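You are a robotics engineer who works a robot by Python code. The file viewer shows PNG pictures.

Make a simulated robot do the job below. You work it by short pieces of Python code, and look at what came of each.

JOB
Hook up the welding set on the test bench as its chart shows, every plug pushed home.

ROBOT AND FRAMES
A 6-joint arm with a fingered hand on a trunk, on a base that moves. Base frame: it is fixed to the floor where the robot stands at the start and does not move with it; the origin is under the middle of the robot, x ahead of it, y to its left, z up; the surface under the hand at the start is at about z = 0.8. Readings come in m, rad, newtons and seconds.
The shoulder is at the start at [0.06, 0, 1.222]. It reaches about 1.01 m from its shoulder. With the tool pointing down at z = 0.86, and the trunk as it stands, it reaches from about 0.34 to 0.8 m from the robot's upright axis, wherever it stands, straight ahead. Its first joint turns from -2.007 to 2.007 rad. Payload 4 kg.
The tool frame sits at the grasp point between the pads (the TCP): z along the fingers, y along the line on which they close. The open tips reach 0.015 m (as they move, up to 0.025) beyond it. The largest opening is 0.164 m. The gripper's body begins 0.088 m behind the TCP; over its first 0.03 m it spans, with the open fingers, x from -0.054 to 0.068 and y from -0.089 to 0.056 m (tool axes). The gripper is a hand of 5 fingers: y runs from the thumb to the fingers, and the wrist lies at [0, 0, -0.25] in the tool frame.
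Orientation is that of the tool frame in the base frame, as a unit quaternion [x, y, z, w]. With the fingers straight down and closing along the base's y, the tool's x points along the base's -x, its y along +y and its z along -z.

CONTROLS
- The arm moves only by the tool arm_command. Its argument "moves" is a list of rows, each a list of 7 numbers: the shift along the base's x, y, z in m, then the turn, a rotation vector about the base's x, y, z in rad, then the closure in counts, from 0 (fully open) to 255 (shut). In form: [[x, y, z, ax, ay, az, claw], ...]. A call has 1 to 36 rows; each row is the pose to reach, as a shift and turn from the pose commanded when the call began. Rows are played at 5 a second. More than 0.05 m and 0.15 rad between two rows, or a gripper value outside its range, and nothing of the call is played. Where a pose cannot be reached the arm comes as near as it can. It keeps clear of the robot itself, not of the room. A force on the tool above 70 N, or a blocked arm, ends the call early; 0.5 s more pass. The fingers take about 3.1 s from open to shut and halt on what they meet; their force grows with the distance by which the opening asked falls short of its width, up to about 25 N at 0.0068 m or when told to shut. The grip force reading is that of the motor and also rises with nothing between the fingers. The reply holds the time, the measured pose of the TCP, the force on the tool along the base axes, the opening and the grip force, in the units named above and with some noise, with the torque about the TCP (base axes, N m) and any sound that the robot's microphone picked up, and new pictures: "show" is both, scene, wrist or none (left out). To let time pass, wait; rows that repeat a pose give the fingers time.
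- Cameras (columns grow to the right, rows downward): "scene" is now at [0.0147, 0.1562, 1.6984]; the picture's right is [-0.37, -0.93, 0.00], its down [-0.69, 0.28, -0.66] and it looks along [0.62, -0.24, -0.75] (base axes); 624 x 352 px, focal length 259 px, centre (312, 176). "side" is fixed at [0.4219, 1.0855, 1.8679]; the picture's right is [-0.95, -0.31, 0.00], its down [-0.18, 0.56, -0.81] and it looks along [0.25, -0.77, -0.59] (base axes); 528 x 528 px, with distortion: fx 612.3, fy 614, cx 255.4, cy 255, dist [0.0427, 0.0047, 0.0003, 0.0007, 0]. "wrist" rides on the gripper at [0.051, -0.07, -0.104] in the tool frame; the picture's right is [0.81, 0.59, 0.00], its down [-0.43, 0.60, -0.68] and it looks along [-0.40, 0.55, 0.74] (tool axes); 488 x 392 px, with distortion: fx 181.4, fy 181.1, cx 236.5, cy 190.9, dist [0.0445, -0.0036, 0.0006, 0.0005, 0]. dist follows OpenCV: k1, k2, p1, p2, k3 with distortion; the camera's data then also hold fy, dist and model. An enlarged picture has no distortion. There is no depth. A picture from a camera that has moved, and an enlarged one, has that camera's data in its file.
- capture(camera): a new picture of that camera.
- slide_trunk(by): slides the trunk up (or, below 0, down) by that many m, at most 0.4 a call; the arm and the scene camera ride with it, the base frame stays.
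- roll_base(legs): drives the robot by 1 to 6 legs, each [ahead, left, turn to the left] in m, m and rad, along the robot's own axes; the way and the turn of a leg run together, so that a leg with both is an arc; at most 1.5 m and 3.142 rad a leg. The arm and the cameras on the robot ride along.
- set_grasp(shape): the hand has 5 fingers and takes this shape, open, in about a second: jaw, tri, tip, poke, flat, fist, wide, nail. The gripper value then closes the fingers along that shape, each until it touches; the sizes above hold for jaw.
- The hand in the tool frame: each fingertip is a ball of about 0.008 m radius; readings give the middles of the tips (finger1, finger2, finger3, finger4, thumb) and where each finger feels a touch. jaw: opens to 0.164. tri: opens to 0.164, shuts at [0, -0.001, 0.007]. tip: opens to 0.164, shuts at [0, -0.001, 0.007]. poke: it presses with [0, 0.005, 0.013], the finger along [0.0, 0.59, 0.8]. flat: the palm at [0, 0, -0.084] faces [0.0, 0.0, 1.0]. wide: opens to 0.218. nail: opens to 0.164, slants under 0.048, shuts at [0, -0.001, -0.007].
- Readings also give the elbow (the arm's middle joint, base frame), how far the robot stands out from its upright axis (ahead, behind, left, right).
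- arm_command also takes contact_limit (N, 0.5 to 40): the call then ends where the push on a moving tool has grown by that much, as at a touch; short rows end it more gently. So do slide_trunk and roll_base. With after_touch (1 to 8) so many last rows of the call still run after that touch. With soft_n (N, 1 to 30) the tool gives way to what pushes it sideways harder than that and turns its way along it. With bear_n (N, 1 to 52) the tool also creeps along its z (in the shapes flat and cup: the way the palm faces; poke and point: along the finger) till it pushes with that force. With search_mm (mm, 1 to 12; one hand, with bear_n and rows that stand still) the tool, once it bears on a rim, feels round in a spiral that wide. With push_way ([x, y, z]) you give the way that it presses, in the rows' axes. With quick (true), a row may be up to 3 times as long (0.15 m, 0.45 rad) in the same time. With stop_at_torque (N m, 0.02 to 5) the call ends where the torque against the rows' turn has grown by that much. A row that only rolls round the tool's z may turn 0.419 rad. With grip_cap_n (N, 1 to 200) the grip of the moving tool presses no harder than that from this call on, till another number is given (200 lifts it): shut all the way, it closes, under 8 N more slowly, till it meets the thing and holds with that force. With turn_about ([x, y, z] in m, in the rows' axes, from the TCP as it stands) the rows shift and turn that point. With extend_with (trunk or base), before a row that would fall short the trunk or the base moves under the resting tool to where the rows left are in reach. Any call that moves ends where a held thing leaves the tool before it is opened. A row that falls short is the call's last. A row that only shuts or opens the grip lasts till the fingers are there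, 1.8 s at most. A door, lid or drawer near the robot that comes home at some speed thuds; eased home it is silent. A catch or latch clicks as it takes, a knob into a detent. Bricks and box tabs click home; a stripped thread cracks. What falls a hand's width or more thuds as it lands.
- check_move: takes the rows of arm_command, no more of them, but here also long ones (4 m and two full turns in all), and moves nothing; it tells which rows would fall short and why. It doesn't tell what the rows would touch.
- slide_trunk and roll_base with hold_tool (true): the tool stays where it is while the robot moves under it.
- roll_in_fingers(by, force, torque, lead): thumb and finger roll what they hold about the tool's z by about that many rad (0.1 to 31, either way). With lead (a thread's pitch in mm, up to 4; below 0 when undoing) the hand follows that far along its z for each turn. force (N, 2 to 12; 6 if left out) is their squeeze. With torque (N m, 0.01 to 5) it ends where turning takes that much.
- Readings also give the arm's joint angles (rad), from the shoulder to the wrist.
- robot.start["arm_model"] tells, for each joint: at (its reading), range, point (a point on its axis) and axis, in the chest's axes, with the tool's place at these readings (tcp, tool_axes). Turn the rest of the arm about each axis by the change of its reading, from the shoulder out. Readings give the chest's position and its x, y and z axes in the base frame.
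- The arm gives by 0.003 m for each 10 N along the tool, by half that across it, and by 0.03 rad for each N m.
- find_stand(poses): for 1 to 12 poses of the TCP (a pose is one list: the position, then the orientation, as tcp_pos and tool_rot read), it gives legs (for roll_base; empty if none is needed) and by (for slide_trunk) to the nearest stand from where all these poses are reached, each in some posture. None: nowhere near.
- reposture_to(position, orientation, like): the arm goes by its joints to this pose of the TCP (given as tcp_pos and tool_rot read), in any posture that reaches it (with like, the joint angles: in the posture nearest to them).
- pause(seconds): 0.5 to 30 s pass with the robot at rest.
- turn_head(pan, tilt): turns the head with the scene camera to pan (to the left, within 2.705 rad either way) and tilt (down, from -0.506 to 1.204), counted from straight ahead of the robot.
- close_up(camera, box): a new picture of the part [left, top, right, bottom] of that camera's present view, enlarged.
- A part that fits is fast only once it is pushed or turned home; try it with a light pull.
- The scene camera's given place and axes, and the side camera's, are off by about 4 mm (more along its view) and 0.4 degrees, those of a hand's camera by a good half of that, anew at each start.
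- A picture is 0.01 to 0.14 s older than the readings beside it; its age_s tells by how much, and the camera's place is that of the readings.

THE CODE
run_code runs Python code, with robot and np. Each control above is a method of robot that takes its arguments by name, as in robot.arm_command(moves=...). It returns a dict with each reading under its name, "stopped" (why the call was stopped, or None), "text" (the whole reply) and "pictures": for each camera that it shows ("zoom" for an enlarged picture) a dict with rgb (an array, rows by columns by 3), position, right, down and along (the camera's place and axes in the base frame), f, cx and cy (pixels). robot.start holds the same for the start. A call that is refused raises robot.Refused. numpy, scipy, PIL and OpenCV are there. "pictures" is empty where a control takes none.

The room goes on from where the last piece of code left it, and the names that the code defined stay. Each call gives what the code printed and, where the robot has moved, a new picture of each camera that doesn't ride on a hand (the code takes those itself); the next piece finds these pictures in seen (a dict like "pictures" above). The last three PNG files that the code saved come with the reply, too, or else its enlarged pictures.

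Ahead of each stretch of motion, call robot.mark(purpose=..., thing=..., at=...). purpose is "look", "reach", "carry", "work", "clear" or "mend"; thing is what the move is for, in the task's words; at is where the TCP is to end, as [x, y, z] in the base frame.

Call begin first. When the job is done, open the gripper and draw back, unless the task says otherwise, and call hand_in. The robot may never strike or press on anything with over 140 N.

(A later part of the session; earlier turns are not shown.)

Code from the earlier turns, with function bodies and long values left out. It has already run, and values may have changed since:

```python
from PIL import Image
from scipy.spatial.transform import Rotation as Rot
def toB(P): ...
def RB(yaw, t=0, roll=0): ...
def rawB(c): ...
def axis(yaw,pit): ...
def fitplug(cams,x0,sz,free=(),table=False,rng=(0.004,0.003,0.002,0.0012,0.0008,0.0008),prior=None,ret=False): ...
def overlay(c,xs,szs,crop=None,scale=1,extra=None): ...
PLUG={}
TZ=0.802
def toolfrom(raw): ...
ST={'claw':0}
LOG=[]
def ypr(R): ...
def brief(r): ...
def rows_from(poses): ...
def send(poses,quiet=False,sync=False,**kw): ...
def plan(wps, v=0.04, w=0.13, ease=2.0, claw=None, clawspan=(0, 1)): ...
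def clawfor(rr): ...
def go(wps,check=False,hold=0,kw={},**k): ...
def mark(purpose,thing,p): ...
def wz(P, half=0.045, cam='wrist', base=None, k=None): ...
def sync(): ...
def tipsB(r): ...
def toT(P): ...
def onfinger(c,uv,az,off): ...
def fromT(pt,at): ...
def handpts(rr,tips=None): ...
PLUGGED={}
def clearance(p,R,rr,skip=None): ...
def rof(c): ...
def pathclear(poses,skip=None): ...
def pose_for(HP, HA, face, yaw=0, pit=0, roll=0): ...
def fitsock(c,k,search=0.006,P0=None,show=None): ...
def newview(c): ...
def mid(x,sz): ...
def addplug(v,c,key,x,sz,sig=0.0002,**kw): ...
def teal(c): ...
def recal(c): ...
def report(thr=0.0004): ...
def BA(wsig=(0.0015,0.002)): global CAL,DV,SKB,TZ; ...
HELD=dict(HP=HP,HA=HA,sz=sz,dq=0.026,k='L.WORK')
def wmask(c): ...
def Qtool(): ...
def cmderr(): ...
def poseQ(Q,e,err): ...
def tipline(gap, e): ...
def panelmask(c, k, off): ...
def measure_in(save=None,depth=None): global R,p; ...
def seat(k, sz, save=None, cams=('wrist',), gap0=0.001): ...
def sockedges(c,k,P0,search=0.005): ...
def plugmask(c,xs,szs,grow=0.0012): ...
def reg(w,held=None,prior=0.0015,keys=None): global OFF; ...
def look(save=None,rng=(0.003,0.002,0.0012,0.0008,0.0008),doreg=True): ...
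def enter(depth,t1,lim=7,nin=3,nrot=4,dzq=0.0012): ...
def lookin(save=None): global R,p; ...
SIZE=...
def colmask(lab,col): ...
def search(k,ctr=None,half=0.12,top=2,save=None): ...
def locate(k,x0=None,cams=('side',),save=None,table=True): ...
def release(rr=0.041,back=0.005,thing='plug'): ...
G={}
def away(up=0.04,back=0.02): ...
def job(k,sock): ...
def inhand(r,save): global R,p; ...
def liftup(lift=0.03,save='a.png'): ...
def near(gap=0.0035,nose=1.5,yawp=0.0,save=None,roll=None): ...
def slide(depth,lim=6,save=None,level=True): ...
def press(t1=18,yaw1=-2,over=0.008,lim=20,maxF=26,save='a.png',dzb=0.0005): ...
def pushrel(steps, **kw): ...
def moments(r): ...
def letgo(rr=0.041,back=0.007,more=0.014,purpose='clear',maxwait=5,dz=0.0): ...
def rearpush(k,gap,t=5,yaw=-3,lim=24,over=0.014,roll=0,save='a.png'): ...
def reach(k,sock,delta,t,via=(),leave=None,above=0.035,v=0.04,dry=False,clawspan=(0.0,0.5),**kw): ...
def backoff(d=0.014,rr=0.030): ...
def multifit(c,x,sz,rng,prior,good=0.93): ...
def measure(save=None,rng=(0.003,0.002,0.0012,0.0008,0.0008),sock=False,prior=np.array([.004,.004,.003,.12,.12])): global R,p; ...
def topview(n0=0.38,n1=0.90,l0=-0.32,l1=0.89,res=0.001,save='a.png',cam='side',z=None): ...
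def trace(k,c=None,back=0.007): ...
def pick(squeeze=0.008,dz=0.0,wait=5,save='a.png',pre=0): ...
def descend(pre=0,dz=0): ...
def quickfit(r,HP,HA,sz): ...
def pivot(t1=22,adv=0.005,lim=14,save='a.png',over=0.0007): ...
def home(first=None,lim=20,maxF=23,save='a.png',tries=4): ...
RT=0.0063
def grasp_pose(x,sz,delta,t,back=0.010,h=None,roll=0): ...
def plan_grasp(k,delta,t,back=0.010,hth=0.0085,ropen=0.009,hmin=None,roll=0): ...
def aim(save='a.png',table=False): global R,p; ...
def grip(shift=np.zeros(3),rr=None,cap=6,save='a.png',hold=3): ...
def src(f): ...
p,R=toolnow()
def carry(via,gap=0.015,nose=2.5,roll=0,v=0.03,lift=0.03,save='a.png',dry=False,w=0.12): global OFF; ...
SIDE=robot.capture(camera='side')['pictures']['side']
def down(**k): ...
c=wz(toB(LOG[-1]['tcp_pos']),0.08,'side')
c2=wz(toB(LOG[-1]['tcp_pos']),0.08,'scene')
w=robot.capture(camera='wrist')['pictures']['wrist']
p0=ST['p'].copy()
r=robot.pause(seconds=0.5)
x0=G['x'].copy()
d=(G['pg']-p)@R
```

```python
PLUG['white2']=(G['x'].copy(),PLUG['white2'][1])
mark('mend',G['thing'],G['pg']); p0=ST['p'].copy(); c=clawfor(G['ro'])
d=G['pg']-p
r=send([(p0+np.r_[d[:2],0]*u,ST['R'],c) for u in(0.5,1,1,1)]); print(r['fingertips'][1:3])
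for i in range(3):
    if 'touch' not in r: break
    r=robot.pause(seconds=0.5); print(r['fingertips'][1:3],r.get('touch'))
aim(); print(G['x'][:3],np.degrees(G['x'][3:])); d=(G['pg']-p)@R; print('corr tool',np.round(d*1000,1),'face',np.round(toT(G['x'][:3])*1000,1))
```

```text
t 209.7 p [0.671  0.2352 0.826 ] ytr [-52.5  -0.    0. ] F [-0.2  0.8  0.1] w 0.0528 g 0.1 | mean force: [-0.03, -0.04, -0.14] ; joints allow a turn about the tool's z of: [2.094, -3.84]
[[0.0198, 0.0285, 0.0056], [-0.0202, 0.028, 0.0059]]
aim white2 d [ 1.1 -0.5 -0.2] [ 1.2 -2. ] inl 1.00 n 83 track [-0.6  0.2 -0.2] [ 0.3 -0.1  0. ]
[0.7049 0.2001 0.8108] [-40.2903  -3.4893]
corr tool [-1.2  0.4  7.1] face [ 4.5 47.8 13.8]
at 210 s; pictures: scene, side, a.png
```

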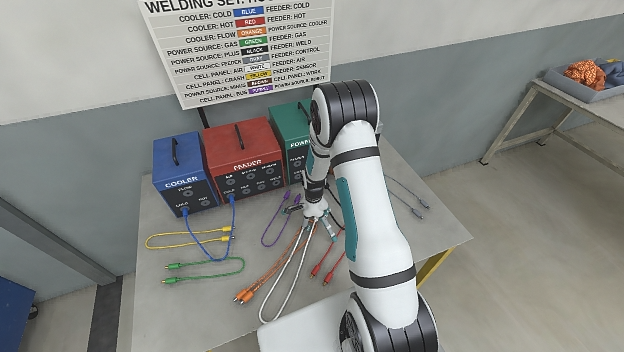

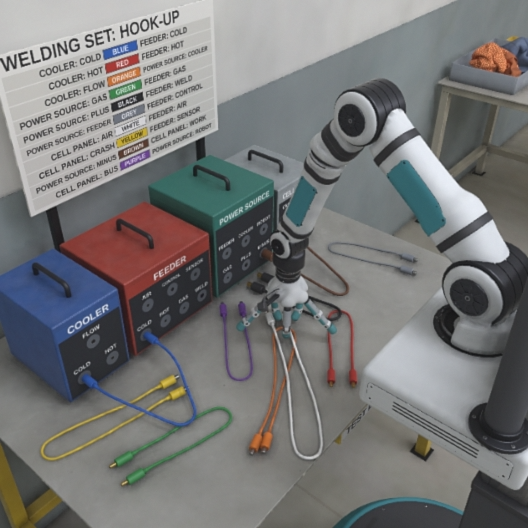

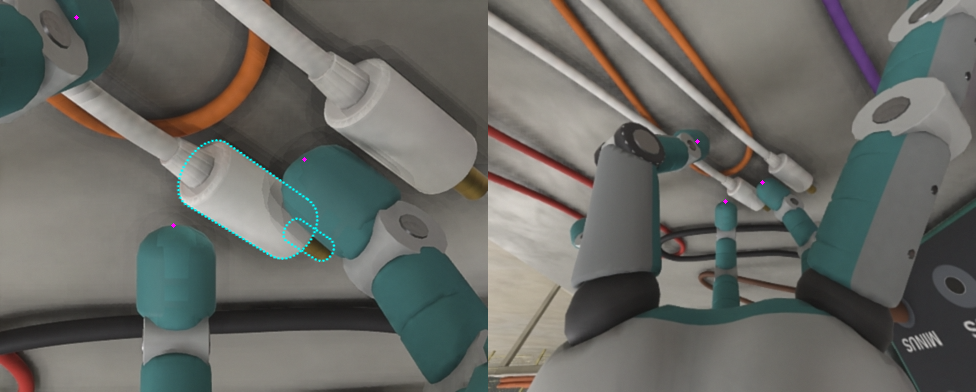

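```python
def tipgap(r): ft=np.array(r['fingertips']); return np.linalg.norm(ft[1]-ft[2])*1000
def show(r): print('  ',r['time'],'g',r['finger_force'],'w',r['width'],'gap %.1f'%tipgap(r),np.round(np.array(r['fingertips'])[[0,1,2,4]]*1000,1).tolist(),[int(t is not None) for t in r.get('touch',[])],np.round(toB(r['wrist_force']),1))
def grip(shift=None,rr=None,cap=7.5,save='a.png',up=0.0):
    sz=PLUG[G['k']][1]; rr=(sz[0]+RT)/0.5878-0.005 if rr is None else rr
    if shift is None: shift=R@np.array([G['d'][0],G['d'][1],0])
    c1=clawfor(rr); p0=ST['p'].copy(); want=2*(sz[0]+RT)*1000-1.7
    r=send([(p0+shift*0.6,ST['R'],c1),(p0+shift+[0,0,up],ST['R'],c1)],grip_cap_n=cap,quiet=True); show(r); calm=0
    for i in range(8):
        r=robot.pause(seconds=0.5); LOG.append(r); show(r)
        if r['finger_force']>2:
            calm=0
            if i in(1,3,5): cap+=2; r=send([(ST['p'],ST['R'],c1)],grip_cap_n=cap,quiet=True); print('cap',cap); show(r)
        else:
            calm+=1
            if (tipgap(r)<want and r['fingertips'][0][0]>0.110) or calm>=3: break
    if not('touch' in r and all(t is not None for t in r['touch'][1:3])): print('NO GRIP'); return r
    inhand(r,save); tips=np.array(r['fingertips'])[1:3]; rear=HELD['HP']-HELD['HA']*sz[1]
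    print('axis below tips %.1f'%((Qtool()[2]-tips[:,2].mean())*1000),'tips from rear',np.round((tips-rear)@HELD['HA']*1000,1)); return r
PLUG['white2']=(G['x'].copy(),PLUG['white2'][1])
pg=G['pg']-G['perr']*0.5+[0,0,-0.0012]; p0=ST['p'].copy()
r=send([(p0+(pg-p0)*u,ST['R'],ST['claw']) for u in(0.4,0.7,0.9,1)],contact_limit=4); aim(); d=(G['pg']-p)@R; G['d']=d; print('corr tool',np.round(d*1000,1))
if abs(d[0])<0.002 and abs(d[1])<0.003: r=grip()
```

```text
t 211.0 p [0.6725 0.235  0.8166] ytr [-52.5  -0.    0. ] F [-0.1 -0.1  0.5] w 0.0525 g 0.1 | joints allow a turn about the tool's z of: [2.094, -3.84]
aim white2 d [-0.9  0.5  0.5] [-0.1  0. ] inl 0.97 n 72 track [-1.1  0.8  0.3] [ 0.3 -0.1  0. ]
corr tool [-0.2  0.1 -0.8]
   213.7 g 0.0 w 0.0242 gap 32.0 [[107.9, -34.5, -6.5], [15.4, 15.9, 7.5], [-16.6, 17.6, 8.0], [0.3, -21.1, 7.1]] [0, 1, 1, 0, 0] [ 0.3 -0.4  1.9]
   214.6 g 0.1 w 0.0263 gap 29.1 [[113.4, -36.8, -11.1], [14.5, 17.3, 7.0], [-14.5, 19.3, 8.3], [0.0, -23.0, 6.8]] [0, 1, 1, 0, 0] [-0.9 -0.1  0.9]
   215.6 g 0.1 w 0.0264 gap 29.5 [[113.4, -36.8, -11.1], [14.0, 18.4, 7.7], [-15.5, 17.4, 8.3], [0.6, -20.2, 7.1]] [0, 1, 1, 0, 0] [-0.3 -0.2 -0.8]
   216.6 g 0.2 w 0.0252 gap 29.0 [[113.4, -36.8, -11.1], [13.5, 16.9, 7.3], [-15.5, 17.1, 6.7], [0.4, -20.3, 7.6]] [0, 1, 1, 0, 0] [ 1.   0.3 -0.7]
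hand [ 4.1 43.8  5.8] [0.158 0.984 0.077] | inl 0.96 n 48 | yaw/pit [-43.4  -4.6]
dq 27.2 Q [-0.2 17.   3.7]
axis below tips -3.3 tips from rear [10.1  5.7]
at 219 s; pictures: scene, side, a.png
```

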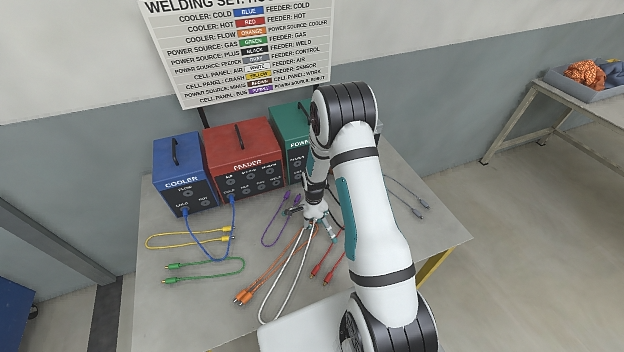

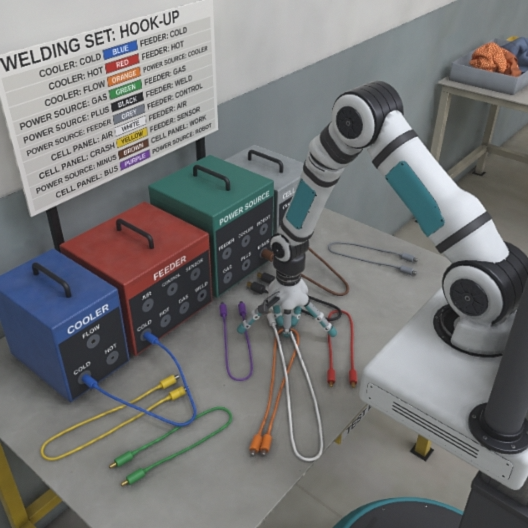

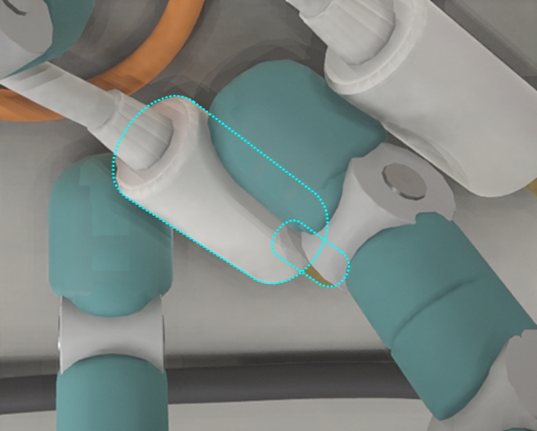

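```python
r=carry([((0.675,0.17,0.895),(-45,2,0)),((0.70,-0.04,0.905),(-22,6,0)),((0.765,-0.113,0.868),(-10,10,0))],nose=9,gap=0.012,v=0.025,w=0.10)
```

```text
22 end [ 0.8136 -0.1151  0.8501] [-9.2 13.6  0. ] {'table': (np.float64(27.3), 18), 'unit': (np.float64(22.5), 18), 'plugs': (np.float64(34.7), 18)}
t 225.1 p [ 0.8149 -0.1133  0.851 ] ytr [-9.3 13.3 -0.1] F [-0.7  1.5 -0.9] w 0.0254 g 0.1 | touch: [-, [0.0088, 0.0172, 0.008], [-0.0096, 0.0159, 0.0071], -, -] ; joints allow a turn about the tool's z of: [3.491, -2.443]
[[0.0139, 0.0156, 0.0069], [-0.0129, 0.0165, 0.0071]]
hand [ 4.1 44.   5.6] [0.148 0.986 0.075] | inl 1.00 n 42 | yaw/pit [-0.7  8.9]
OFF [ 0.6 -0.5  1.3] sd [0.2 0.1 0.1] {'L.CRASH': (104, 0.07), 'L.AIR': (28, 0.04)}
   -> tip-S [-10.5   1.    0.6]
dq 28.3
at 229 s; pictures: scene, side, a.png
```

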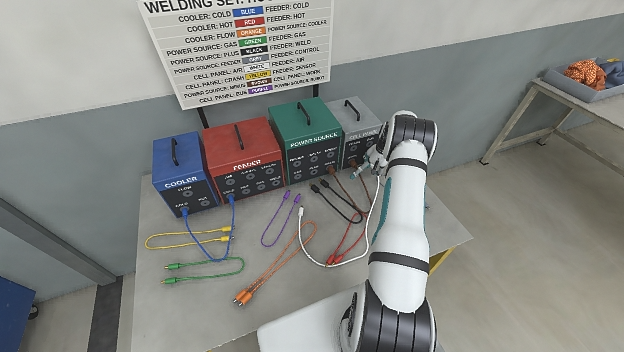

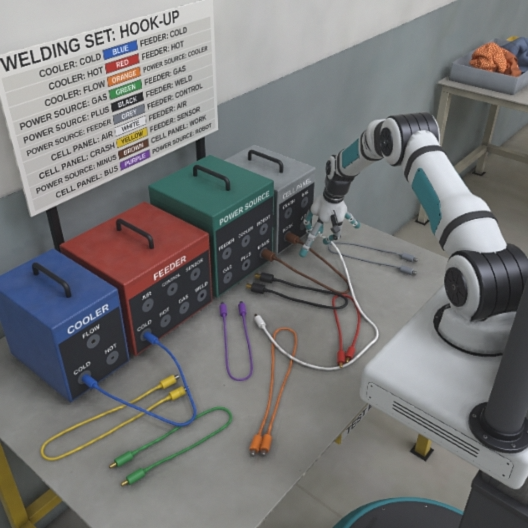

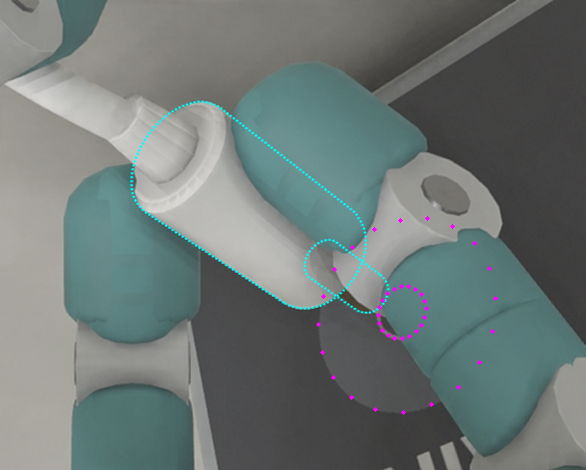

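```python
tip=near(nose=8,yawp=0.5,gap=0.003,save='b.png')
if np.hypot(tip[1],tip[2])<0.0025: gap=slide(0.0055,level=False,lim=5,save='a.png')
```

```text
t 229.8 p [ 0.8205 -0.1163  0.8515] ytr [-8.1 12.4  0.3] F [ 0.1  0.7 -0.2] w 0.0254 g 0.0 | touch: [-, [0.0084, 0.0178, 0.0069], [-0.0092, 0.0154, 0.007], -, -] ; joints allow a turn about the tool's z of: [3.491, -2.443]
hand [ 4.  43.8  5.3] [0.138 0.988 0.064] | inl 1.00 n 43 | yaw/pit [-0.2  8.6]
OFF [-0.6  0.6 -0.2] sd [0.2 0.1 0.1] {'L.CRASH': (93, 0.08), 'L.AIR': (27, 0.05)}
   -> tip-S [-4.8 -0.4  0.7]
knuckle room 14.7
t 236.5 p [ 0.8286 -0.1179  0.8499] ytr [-8.3 12.3  0.2] F [-3.1 -0.2 -0.4] w 0.0262 g 0.1 | touch: [-, [0.0099, 0.0149, 0.007], [-0.0077, 0.0149, 0.0055], -, -] ; joints allow a turn about the tool's z of: [3.491, -2.443]
[[0.0143, 0.0141, 0.0059], [-0.0125, 0.0151, 0.0057]]
OFF [0.2 1.2 0.4] sd [1.3 0.7 0.6] {'L.AIR': (29, 0.02)}
hand [ 4.5 43.   4.8] [0.16  0.987 0.03 ] | inl 0.97 n 40 | face gap 10.0, axis at panel [-0.6 -0.8] yaw/pit [ 1.1 10.4]
at 237 s; pictures: scene, side, b.png, a.png
```

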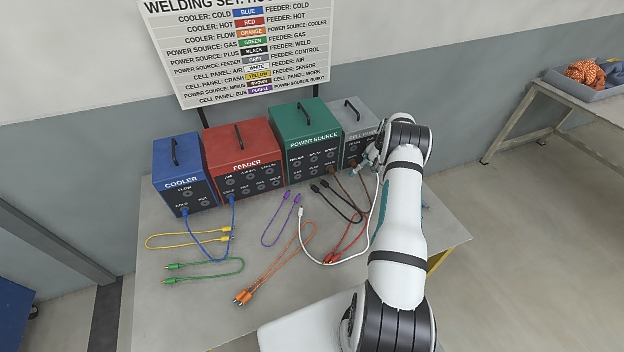

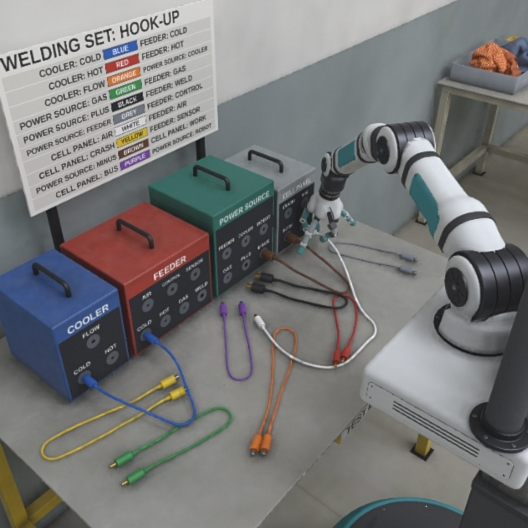

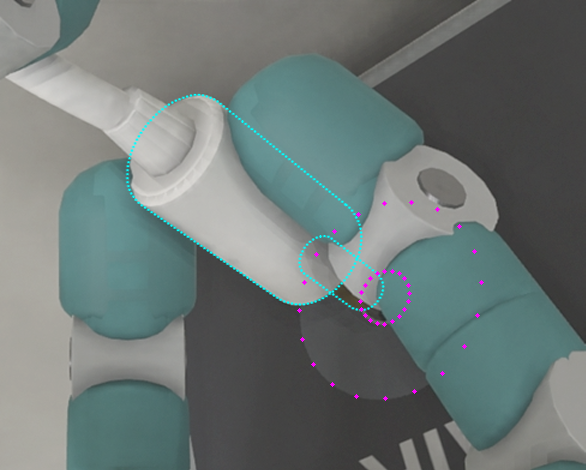

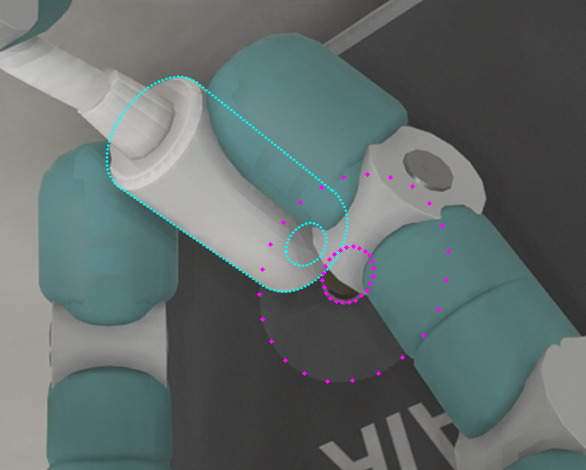

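```python
gap=pivot(t1=21,save='b.png')
if 'snap' not in LOG[-1]['text']: gap=home()
```

```text
t 238.5 p [ 0.8345 -0.1167  0.8537] ytr [-8.5 20.4  0.2] F [-6.6  0.6 -3.6] w 0.0266 g 0.1 | touch: [-, [0.0087, 0.0151, 0.0066], [-0.0081, 0.0149, 0.0053], -, -] ; joints allow a turn about the tool's z of: [3.665, -2.269]
[[0.0143, 0.0141, 0.0059], [-0.0125, 0.0151, 0.0057]]
   moment at socket [ 0.03  0.04 -0.06]
OFF [-0.2  1.3 -0.2] sd [0.2 0.  0. ] {'L.CRASH': (89, 0.07), 'L.BUS': (37, 0.08), 'L.WORK': (14, 0.03), 'L.AIR': (24, 0.11)}
hand [ 5.  40.6 11.3] [0.177 0.945 0.273] | inl 0.97 n 38 | face gap 6.5, axis at panel [0.4 0.2] yaw/pit [1.8 4.2]
t 240.0 p [ 0.8418 -0.1164  0.8554] ytr [-8.6 20.2  0.1] F [-9.4 -0.9 -2.7] w 0.0247 g 0.1 | touch: [-, [0.0087, 0.0131, 0.0064], [-0.0089, 0.0133, 0.0049], -, -] ; joints allow a turn about the tool's z of: [3.665, -2.269] ; heard: snap
[[0.0129, 0.0125, 0.0047], [-0.014, 0.0128, 0.0064]]
   moment at socket [-0.    0.05 -0.05]
OFF [ 1.9  1.3 -0.1] sd [0.1 0.  0. ] {'L.CRASH': (91, 0.06), 'L.BUS': (59, 0.08), 'L.WORK': (17, 0.04), 'L.AIR': (26, 0.07)}
hand [ 3.5 38.3 11.9] [0.147 0.938 0.313] | inl 0.98 n 41 | face gap 0.7, axis at panel [0.5 0.2] yaw/pit [0.1 1.8]
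at 240 s; pictures: scene, side, b.png, a.png
```

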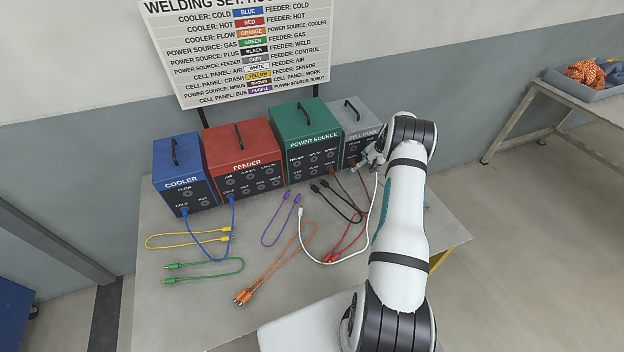

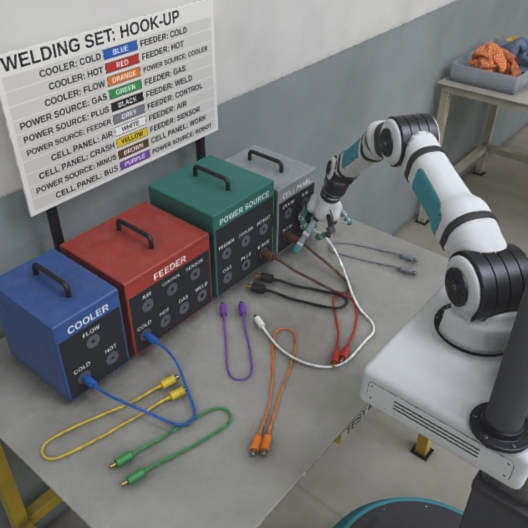

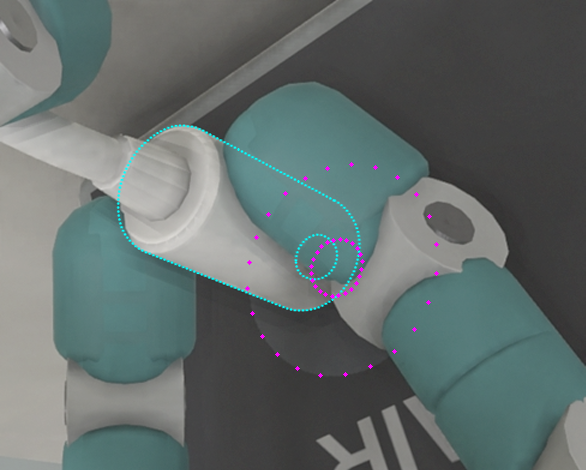

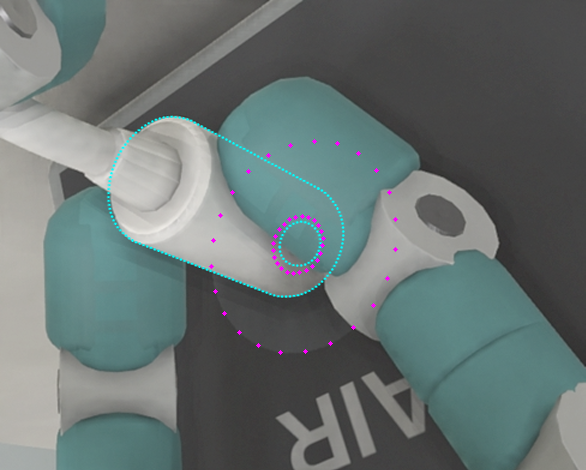

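```python
def finish(rr=0.035,back=0.004,more=0.011):
    global SIDE
    k=HELD['k']; r=letgo(rr=rr,back=back,more=more)
    w=robot.capture(camera='wrist')['pictures']['wrist']; reg(w); x=seat(k,HELD['sz'],'b.png'); PLUGGED[k]=HELD['sz'][0]; print(len(PLUGGED),list(PLUGGED))
    SIDE=robot.capture(camera='side')['pictures']['side']; topview(0.38,0.90,-0.32,0.89,0.001,save='a.png'); return r
r=finish()
```

```text
t 242.3 p [ 0.8288 -0.1147  0.8564] ytr [-7.9 20.3  0.2] F [-6.3  2.5 -3.2] w 0.0525 g 0.1 | mean force: [-6.29, 4.57, -3.52] ; touch: [-, [0.0094, 0.036, 0.0132], [-0.0077, 0.0295, 0.0084], -, -] ; joints allow a turn about the tool's z of: [3.665, -2.269]
[[0.0155, 0.034, 0.0073], [-0.0134, 0.0309, 0.0065]]
242.9 [[0.0151, 0.0325, 0.0058], [-0.0145, 0.03, 0.0063]] [-1.9  3.  -1.5] True False
243.6 [[0.0143, 0.0302, 0.0064], [-0.0144, 0.0302, 0.0055]] [0.4 1.9 0.5] True False
244.1 [[0.0183, 0.0271, 0.0059], [-0.0203, 0.0288, 0.0058]] [ 0.4 -0.9 -0.6] False False
OFF [ 0.4  0.8 -0.1] sd [0.1 0.  0. ] {'L.CRASH': (122, 0.06), 'L.BUS': (67, 0.07), 'L.WORK': (15, 0.05), 'L.AIR': (29, 0.06)}
L.AIR face-S [-0.5  0.3  0.6] [ 1.6 -0.6] inl 1.00 n 64
5 ['L.WORK', 'P.MINUS', 'F.COLD', 'C.COLD', 'L.AIR']
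at 244 s; pictures: scene, side, b.png, a.png
```

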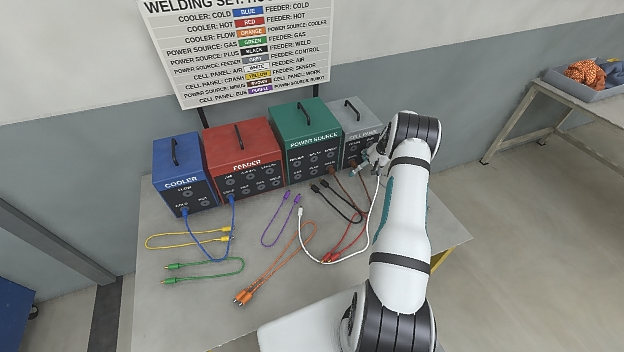

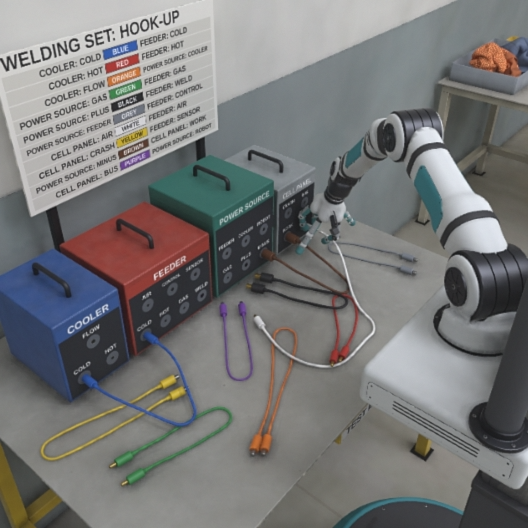

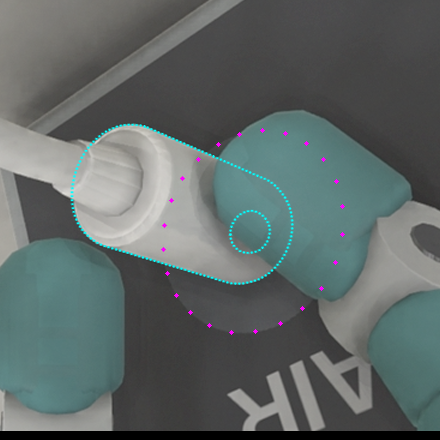

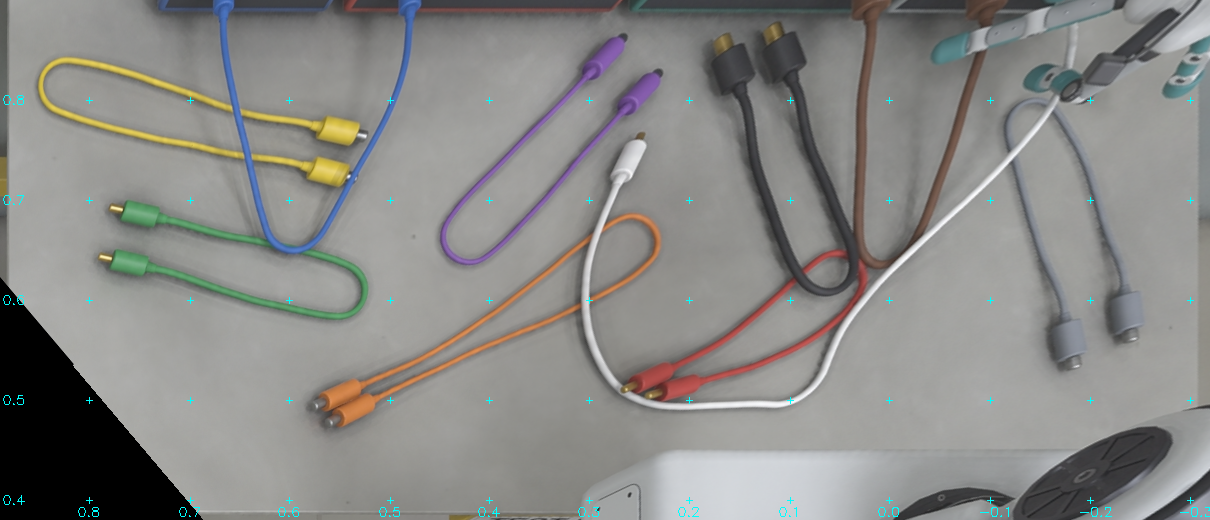

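```python
locate('white1',[0.756,0.252,-27]); locate('white1',save='b.png'); trace('white1')
c=wz(np.array([0.51,0.22,0.81]),0.07,'side',base=SIDE); c2=wz(np.array([0.51,0.22,0.81]),0.07,'scene'); c3=wz(np.array([0.63,0.03,0.81]),0.07,'side',base=SIDE)
Image.fromarray(np.hstack([c['rgb'][80:432],c2['rgb'],c3['rgb'][80:432]])).save('a.png')
```

```text
white1 [0.752  0.2574 0.8115] [-26.   -0.1] moved [-4.   5.4] inl 0.98 n 107
white1 [0.7521 0.2574 0.8115] [-26.   -0.2] moved [0.1 0. ] inl 1.00 n 107
lead offset (left +) behind Q: {22: -1.2, 32: -2.3, 42: -3.3, 52: -4.5, 62: -5.9, 72: -7.9, 82: -9.6}
at 244 s; pictures: b.png, a.png
```

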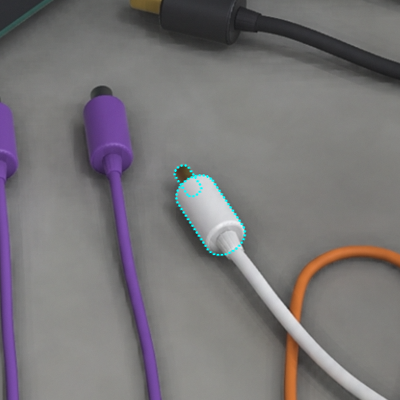

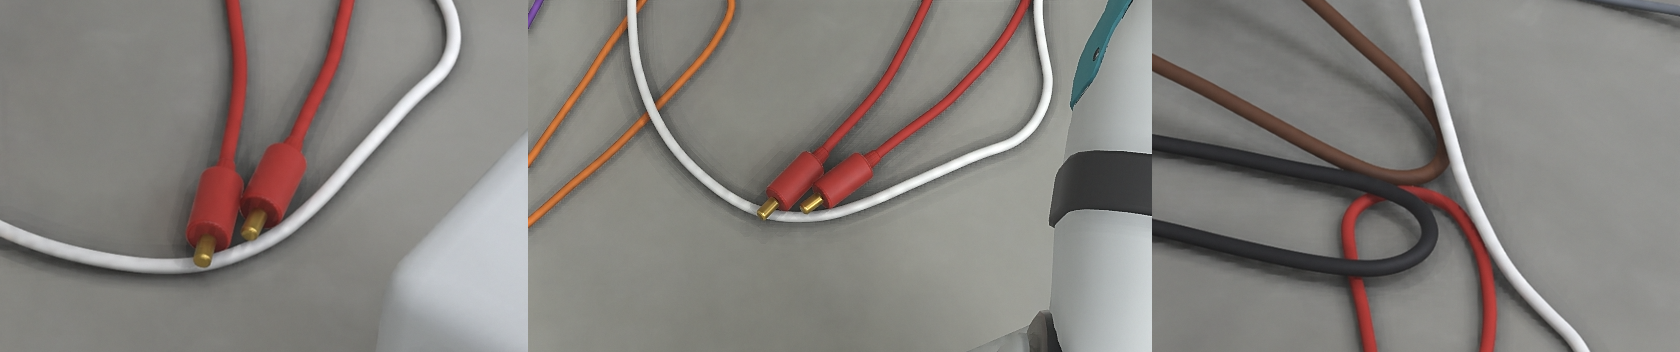

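```python
r=reach('white1','F.AIR',-10,0,via=[((0.755,-0.01,0.935),(-15,8,0)),((0.718,0.21,0.89),(-32,0,0))],back=0.0085,ropen=0.007)
if G['inl']>0.85: r=down(dz=-0.0008)
```

```text
grasp [0.711  0.2816 0.8173] [-36.   0.   0.] h 8.5 rc 26.4 thumb at 9.5
15 {'table': (np.float64(34.3), 11), 'unit': (np.float64(53.5), 0), 'plugs': (np.float64(61.7), 0)} at grasp {'table': np.float64(-0.7), 'unit': np.float64(101.2), 'plugs': np.float64(132.9)}
t 248.3 p [0.7114 0.2757 0.8515] ytr [-36.   -0.1  -0.1] F [-0.1  0.4  0.2] w 0.0527 g 0.0 | joints allow a turn about the tool's z of: [2.269, -3.491]
[[0.0195, 0.0278, 0.0059], [-0.0205, 0.0267, 0.007]]
aim white1 d [ 1.6 -3.5  1.8] [8.9 1.9] inl 0.95 n 42 track [ 0.7 -5.2 -0.6] [ 0.1 -0.2 -0.1]
t 250.2 p [0.7097 0.2734 0.8324] ytr [-27.2  -0.1  -0.2] F [ 0.2 -0.5  2. ] w 0.0525 g 0.0 | touch: [-, [0.0214, 0.0243, 0.0149], -, -, -] ; joints allow a turn about the tool's z of: [2.443, -3.316] ; stopped in row 6: the force on the tool changed by as much as was asked; the commanded pose now lies on the row's line, as far along as the tool got
[[0.0195, 0.0278, 0.0059], [-0.0205, 0.0267, 0.007]]
aim white1 d [ 0.1 -0.6  0.3] [ 8.7 -0.6] inl 0.96 n 28 track [0.  0.1 0.3] [0. 0. 0.]
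corr tool [-0.7 -3.5 15.3] yaw err -0.2 face [ 3.7 44.  21.1]
at 251 s; pictures: scene, side, a.png
```

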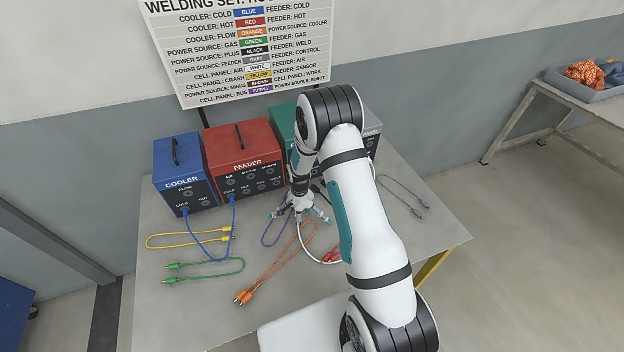

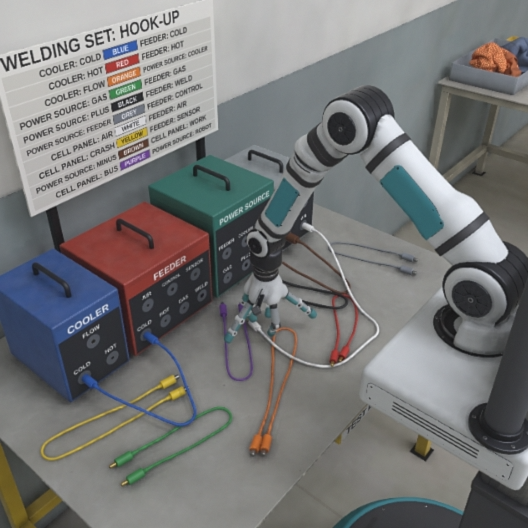

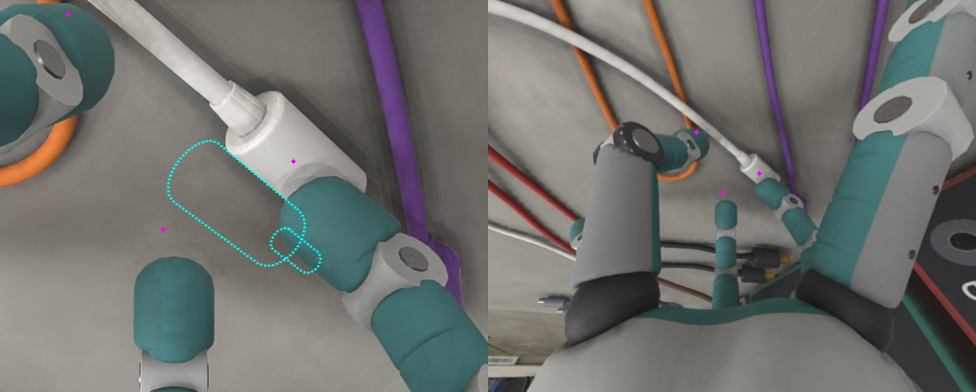

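```python
SIDE=robot.capture(camera='side')['pictures']['side']
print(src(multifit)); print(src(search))
w=robot.capture(camera='wrist')['pictures']['wrist']; p,R=toolfrom(rawB(w)); sz=SIZE['hose']
best=[]
c=wz(np.array([0.74,0.28,0.811]),0.05,base=w); c['mask']=wmask(c); cs=wz(np.array([0.74,0.28,0.811]),0.05,'side',base=SIDE)
for dl in(0.265,0.272,0.28):
  for dn in (0.755,0.762):
    for yw in(-5,-14):
        x1,_,inf=fitplug([c,cs],np.array([dn,dl,TZ+0.009,np.radians(yw),0]),sz,table=True,rng=(0.004,0.003,0.002,0.001,0.001),prior=np.array([.006,.006,.004,.2,.1])); best.append((inf['inl']*inf['n'],x1,inf['n']))
best.sort(key=lambda t:-t[0]); 
for b in best[:4]: print(round(b[0]),b[2],b[1][:3],np.degrees(b[1][3:]))
x1=best[0][1]; a=overlay(c,[x1],[sz],scale=1.0); b=overlay(cs,[x1],[sz],scale=1.0); Image.fromarray(np.hstack([a,b[68:460]])).save('a.png')
```

```text
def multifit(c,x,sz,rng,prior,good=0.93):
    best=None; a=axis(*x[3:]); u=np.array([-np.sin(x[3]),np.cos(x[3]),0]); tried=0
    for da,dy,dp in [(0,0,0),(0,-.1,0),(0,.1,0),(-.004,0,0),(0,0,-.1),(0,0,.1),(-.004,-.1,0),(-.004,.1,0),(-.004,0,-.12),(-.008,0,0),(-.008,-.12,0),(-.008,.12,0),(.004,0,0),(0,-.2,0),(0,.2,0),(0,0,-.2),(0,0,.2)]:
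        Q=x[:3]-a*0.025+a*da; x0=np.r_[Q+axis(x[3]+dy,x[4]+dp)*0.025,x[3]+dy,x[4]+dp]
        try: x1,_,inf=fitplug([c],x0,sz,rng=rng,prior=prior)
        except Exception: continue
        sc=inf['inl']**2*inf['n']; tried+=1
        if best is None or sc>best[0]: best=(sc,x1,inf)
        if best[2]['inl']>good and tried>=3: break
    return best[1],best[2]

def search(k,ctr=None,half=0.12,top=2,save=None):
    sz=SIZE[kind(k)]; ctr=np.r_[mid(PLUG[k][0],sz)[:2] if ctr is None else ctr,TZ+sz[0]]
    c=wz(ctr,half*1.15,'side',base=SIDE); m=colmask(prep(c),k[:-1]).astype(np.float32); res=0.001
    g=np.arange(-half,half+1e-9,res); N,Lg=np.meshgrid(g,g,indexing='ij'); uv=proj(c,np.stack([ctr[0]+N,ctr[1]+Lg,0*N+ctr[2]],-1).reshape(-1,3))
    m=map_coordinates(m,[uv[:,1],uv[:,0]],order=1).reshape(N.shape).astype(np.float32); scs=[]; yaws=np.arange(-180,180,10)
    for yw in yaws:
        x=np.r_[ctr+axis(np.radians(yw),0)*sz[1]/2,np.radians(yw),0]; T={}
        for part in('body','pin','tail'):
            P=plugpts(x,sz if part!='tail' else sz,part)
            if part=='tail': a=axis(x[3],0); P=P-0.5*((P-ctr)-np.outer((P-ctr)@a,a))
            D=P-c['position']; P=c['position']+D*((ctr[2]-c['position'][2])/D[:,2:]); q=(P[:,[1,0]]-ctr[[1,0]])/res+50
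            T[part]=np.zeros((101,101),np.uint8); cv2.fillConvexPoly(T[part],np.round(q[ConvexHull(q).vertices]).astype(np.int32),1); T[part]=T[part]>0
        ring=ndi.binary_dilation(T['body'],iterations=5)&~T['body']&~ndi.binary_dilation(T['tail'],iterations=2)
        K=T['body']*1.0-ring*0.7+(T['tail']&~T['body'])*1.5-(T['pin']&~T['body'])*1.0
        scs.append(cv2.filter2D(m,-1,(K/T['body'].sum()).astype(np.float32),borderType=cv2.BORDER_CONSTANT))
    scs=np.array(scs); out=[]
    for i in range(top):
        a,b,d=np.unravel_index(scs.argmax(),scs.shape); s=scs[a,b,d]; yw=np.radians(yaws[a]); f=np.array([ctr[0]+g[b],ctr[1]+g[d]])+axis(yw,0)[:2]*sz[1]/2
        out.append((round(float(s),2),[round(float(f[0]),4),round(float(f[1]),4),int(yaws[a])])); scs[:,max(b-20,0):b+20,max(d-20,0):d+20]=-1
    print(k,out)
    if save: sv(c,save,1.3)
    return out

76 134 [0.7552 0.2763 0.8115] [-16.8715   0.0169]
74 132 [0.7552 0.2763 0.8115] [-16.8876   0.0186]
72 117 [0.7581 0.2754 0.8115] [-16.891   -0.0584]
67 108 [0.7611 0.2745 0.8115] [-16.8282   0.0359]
at 251 s; pictures: a.png
```

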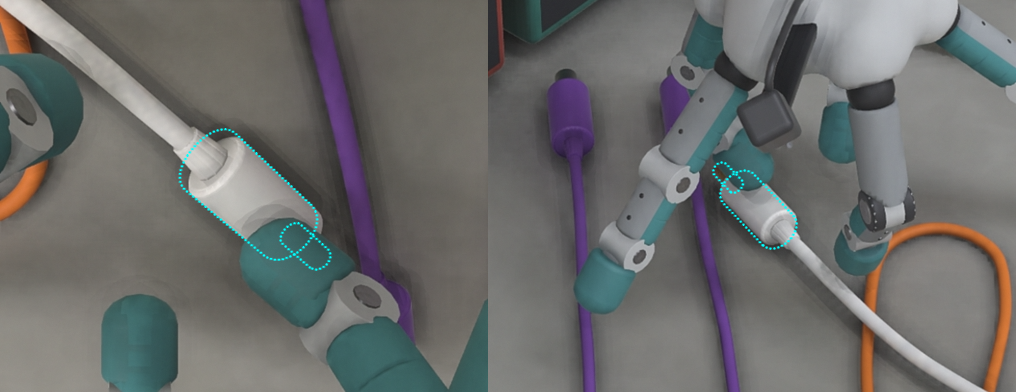

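```python
PLUG['white1']=(np.array([0.759,0.2757,TZ+0.009,np.radians(-16.9),0]),SIZE['hose'])
pg,eg=plan_grasp('white1',-9,0,back=0.0085,ropen=0.006); mark('mend',G['thing'],pg); ST['yaw']=ypr(ST['R'])[0]
a=axis(np.radians(-17),0)
r=go([(ST['p']+[0,0,0.010],tuple(ypr(ST['R']))),(pg-a*0.012+[0,0,0.027],eg)],v=0.012,ease=1,hold=1,claw=clawfor(G['ro'])); aim()
```

```text
grasp [0.7145 0.2927 0.8173] [-25.9   0.    0. ] h 8.5 rc 26.3 thumb at 8.4
t 252.0 p [0.7015 0.2955 0.8442] ytr [-26.    0.2   0.3] F [ 0.8 -0.1  0.8] w 0.0489 g 0.1 | joints allow a turn about the tool's z of: [2.443, -3.491]
aim white1 d [-1.8 -2.1  0.4] [-0.4 -1.9] inl 1.00 n 65 track [-1.8 -0.5  0. ] [-0.   0.4  0.1]
at 252 s; pictures: scene, side, a.png
```

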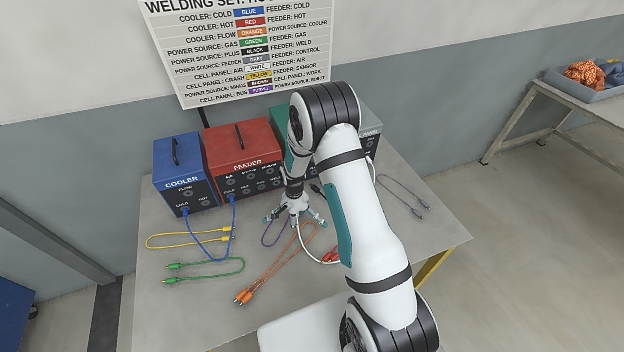

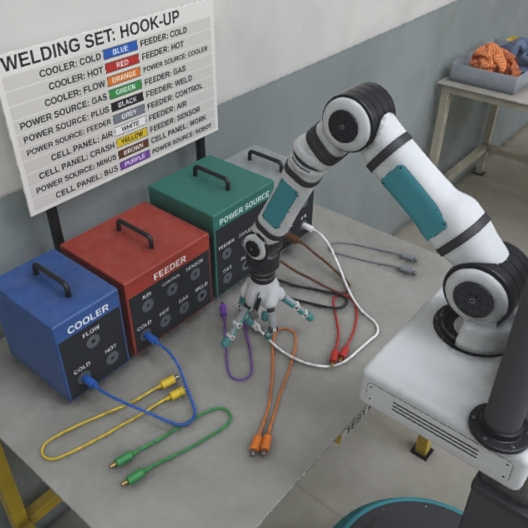

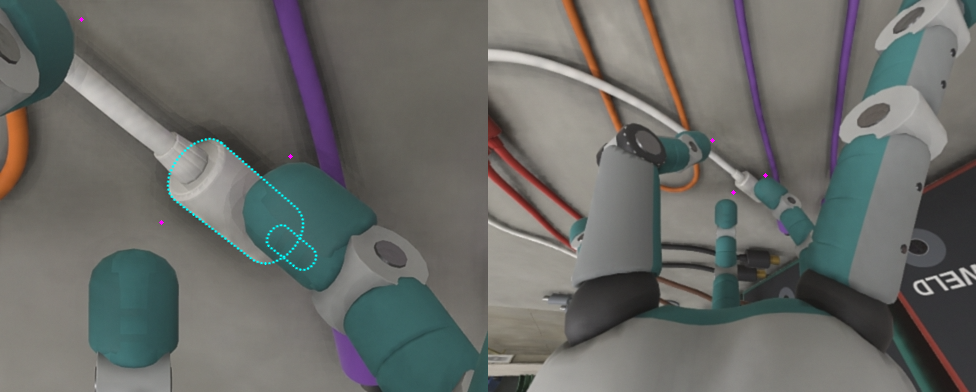

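```python
def descend(pre=0,dz=0,behind=0.0,side=0.0):
    pg=G['pg']-G['perr']*0.5+[0,0,dz]; Rg=RB(*G['eg']); p0=ST['p'].copy(); R0=ST['R']; c=clawfor(G['ro']); c0=ST['claw']; poses=[]
    a=axis(G['x'][3],0); off=-a*behind+np.array([-a[1],a[0],0])*side
    if abs(c-c0)<6: c=c0
    rv=Rot.from_matrix(Rg@R0.T).as_rotvec(); mark('reach',G['thing'],pg); hi=pg[2]+0.024
    m=max(pre,2,int(np.ceil(np.linalg.norm(rv)/0.08)))
    for i in range(m):
        u=(i+1)/m; poses.append((np.r_[(p0+(pg+off-p0)*u)[:2],p0[2]+(min(hi,p0[2])-p0[2])*u],Rot.from_rotvec(rv*u).as_matrix()@R0,c0+(c-c0)*min(1,u*1.15)))
    for h,f in((0.018,1),(0.012,1),(0.007,1),(0.003,0.9),(0.001,0.55),(0,0.15),(0,0)):
        if pg[2]+h<poses[-1][0][2] or (h==0 and (behind or side)): poses.append((pg+off*f+[0,0,h],Rg,c))
    r=send(poses,contact_limit=4); ST['yaw']=G['eg'][0]; print(r['fingertips'][1:3]); return r
PLUG['white1']=(G['x'].copy(),SIZE['hose'])
r=down(dz=-0.0008,behind=0.007)
```

```text
t 255.0 p [0.7108 0.2924 0.8163] ytr [-26.1   0.2   0.3] F [-0.8  0.1 -1. ] w 0.0488 g 0.0 | joints allow a turn about the tool's z of: [2.443, -3.491]
[[0.0183, 0.0264, 0.0056], [-0.0185, 0.0258, 0.0073]]
aim white1 d [-2.1  1.6 -0.6] [ 0.2 -0.7] inl 0.99 n 71 track [-3.   2.4  0.1] [0.4 0.2 0.1]
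corr tool [-1.1  0.4 -0.7] yaw err -0.2 face [ 2.9 47.9  5.8]
at 255 s; pictures: scene, side, a.png
```

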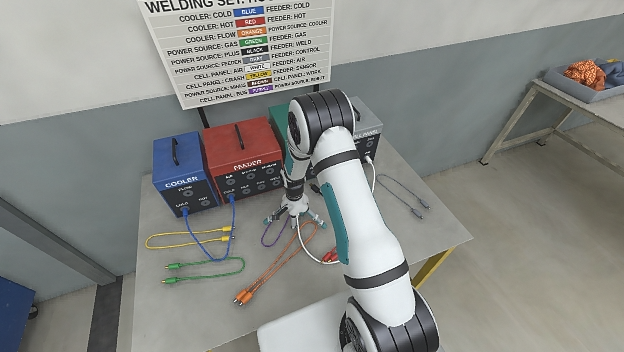

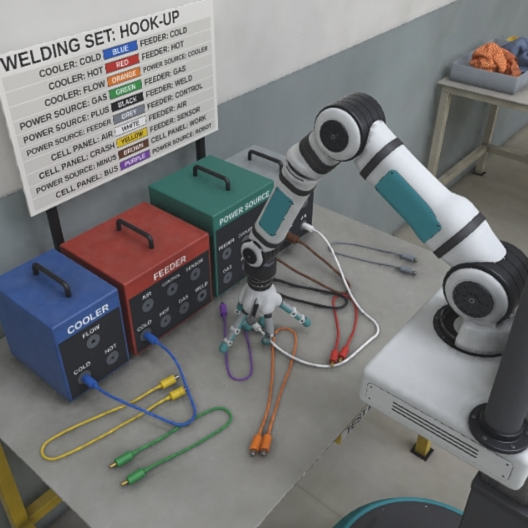

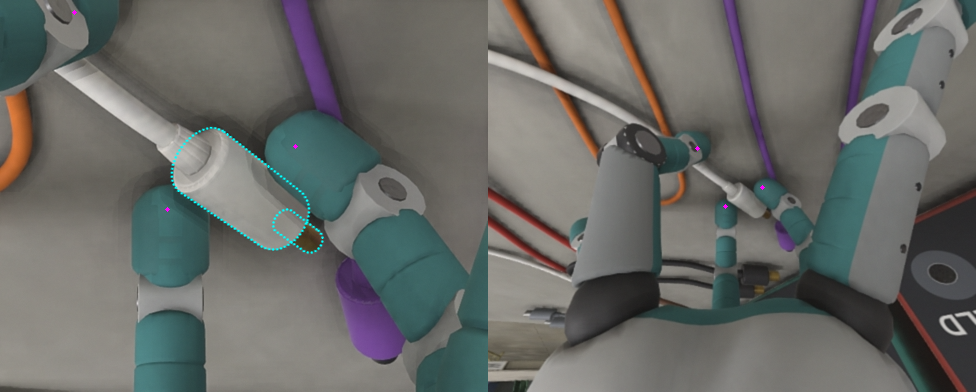

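```python
r=grip()
VIA=[((0.66,0.30,0.94),(-15,15,0)),((0.55,0.32,1.07),(5,28,0)),((0.55,0.33,1.13),(15,32,0)),((0.66,0.42,1.10),(12,28,0)),((0.745,0.49,0.985),(-3,14,0))]
carry(VIA,nose=9,gap=0.012,v=0.035,dry=True)
```

```text
260.6 g 7.6 w 0.0307 gap 28.6 [[99.9, -32.1, 0.2], [14.0, 12.0, 4.8], [-14.2, 16.5, 6.3], [-0.4, -18.7, 3.4]] [0, 1, 1, 0, 0] [0.8 0.4 0.4]
   261.4 g 7.8 w 0.0307 gap 28.4 [[99.9, -32.1, 0.2], [13.9, 13.0, 4.0], [-14.2, 16.5, 6.3], [-0.4, -18.7, 3.4]] [0, 1, 1, 0, 0] [-1.5  0.6 -0.2]
   262.0 g 7.2 w 0.0307 gap 28.4 [[99.9, -32.1, 0.2], [13.9, 13.0, 4.0], [-14.2, 16.5, 6.3], [-0.4, -18.7, 3.4]] [0, 1, 1, 0, 0] [-0.7  0.2  0.4]
cap 9.5
   262.7 g 9.7 w 0.0295 gap 30.4 [[99.9, -32.1, 0.2], [14.5, 11.0, 2.8], [-15.4, 15.4, 6.3], [0.0, -14.5, 1.9]] [0, 1, 1, 0, 0] [0.  0.2 0.8]
   263.6 g 0.0 w 0.0262 gap 29.9 [[101.2, -32.8, -1.6], [14.3, 12.7, 4.9], [-15.5, 15.1, 6.3], [-0.6, -14.8, 4.1]] [0, 1, 1, 0, 0] [ 0.2 -0.3  0.1]
   264.6 g 0.0 w 0.0264 gap 30.1 [[111.6, -37.0, -11.2], [14.9, 17.9, 8.3], [-15.1, 19.7, 7.9], [0.2, -22.7, 7.2]] [0, 1, 1, 0, 0] [-0.2  0.   2.7]
   265.6 g 0.1 w 0.0267 gap 28.9 [[111.6, -37.0, -11.2], [14.9, 17.9, 8.3], [-14.0, 18.8, 7.3], [0.6, -21.1, 7.8]] [0, 1, 1, 0, 0] [-0.5  1.4  2.3]
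hand [ 4.5 45.1  6.4] [0.169 0.985 0.041] | inl 0.98 n 48 | yaw/pit [-16.2  -2. ]
dq 27.2 Q [-0.1 18.3  5.3]
axis below tips -2.5 tips from rear [10.  6.]
25 end [0.8133 0.4963 0.932 ] [-9.8 11.5  0. ] {'table': (np.float64(86.6), 0), 'unit': (np.float64(20.7), 21), 'plugs': (np.float64(56.6), 21)}
would fall short: row 8, 9, 10, 11, 12, 13, 14 (row 8: joint 3 at its end (1 is at the shoulder); short by 0.009 m and 0.017 rad; another posture of the arm reaches the last pose; with extend_with the robot looks for a place from which the rows are in reach)
fingertips at the last pose, as now bent (base frame): [[0.964, 0.271, 0.936], [0.961, 0.157, 0.929], [0.946, 0.134, 0.929], [0.849, 0.081, 0.933], [0.921, 0.166, 0.922]]
at 267 s; pictures: scene, side, a.png
```

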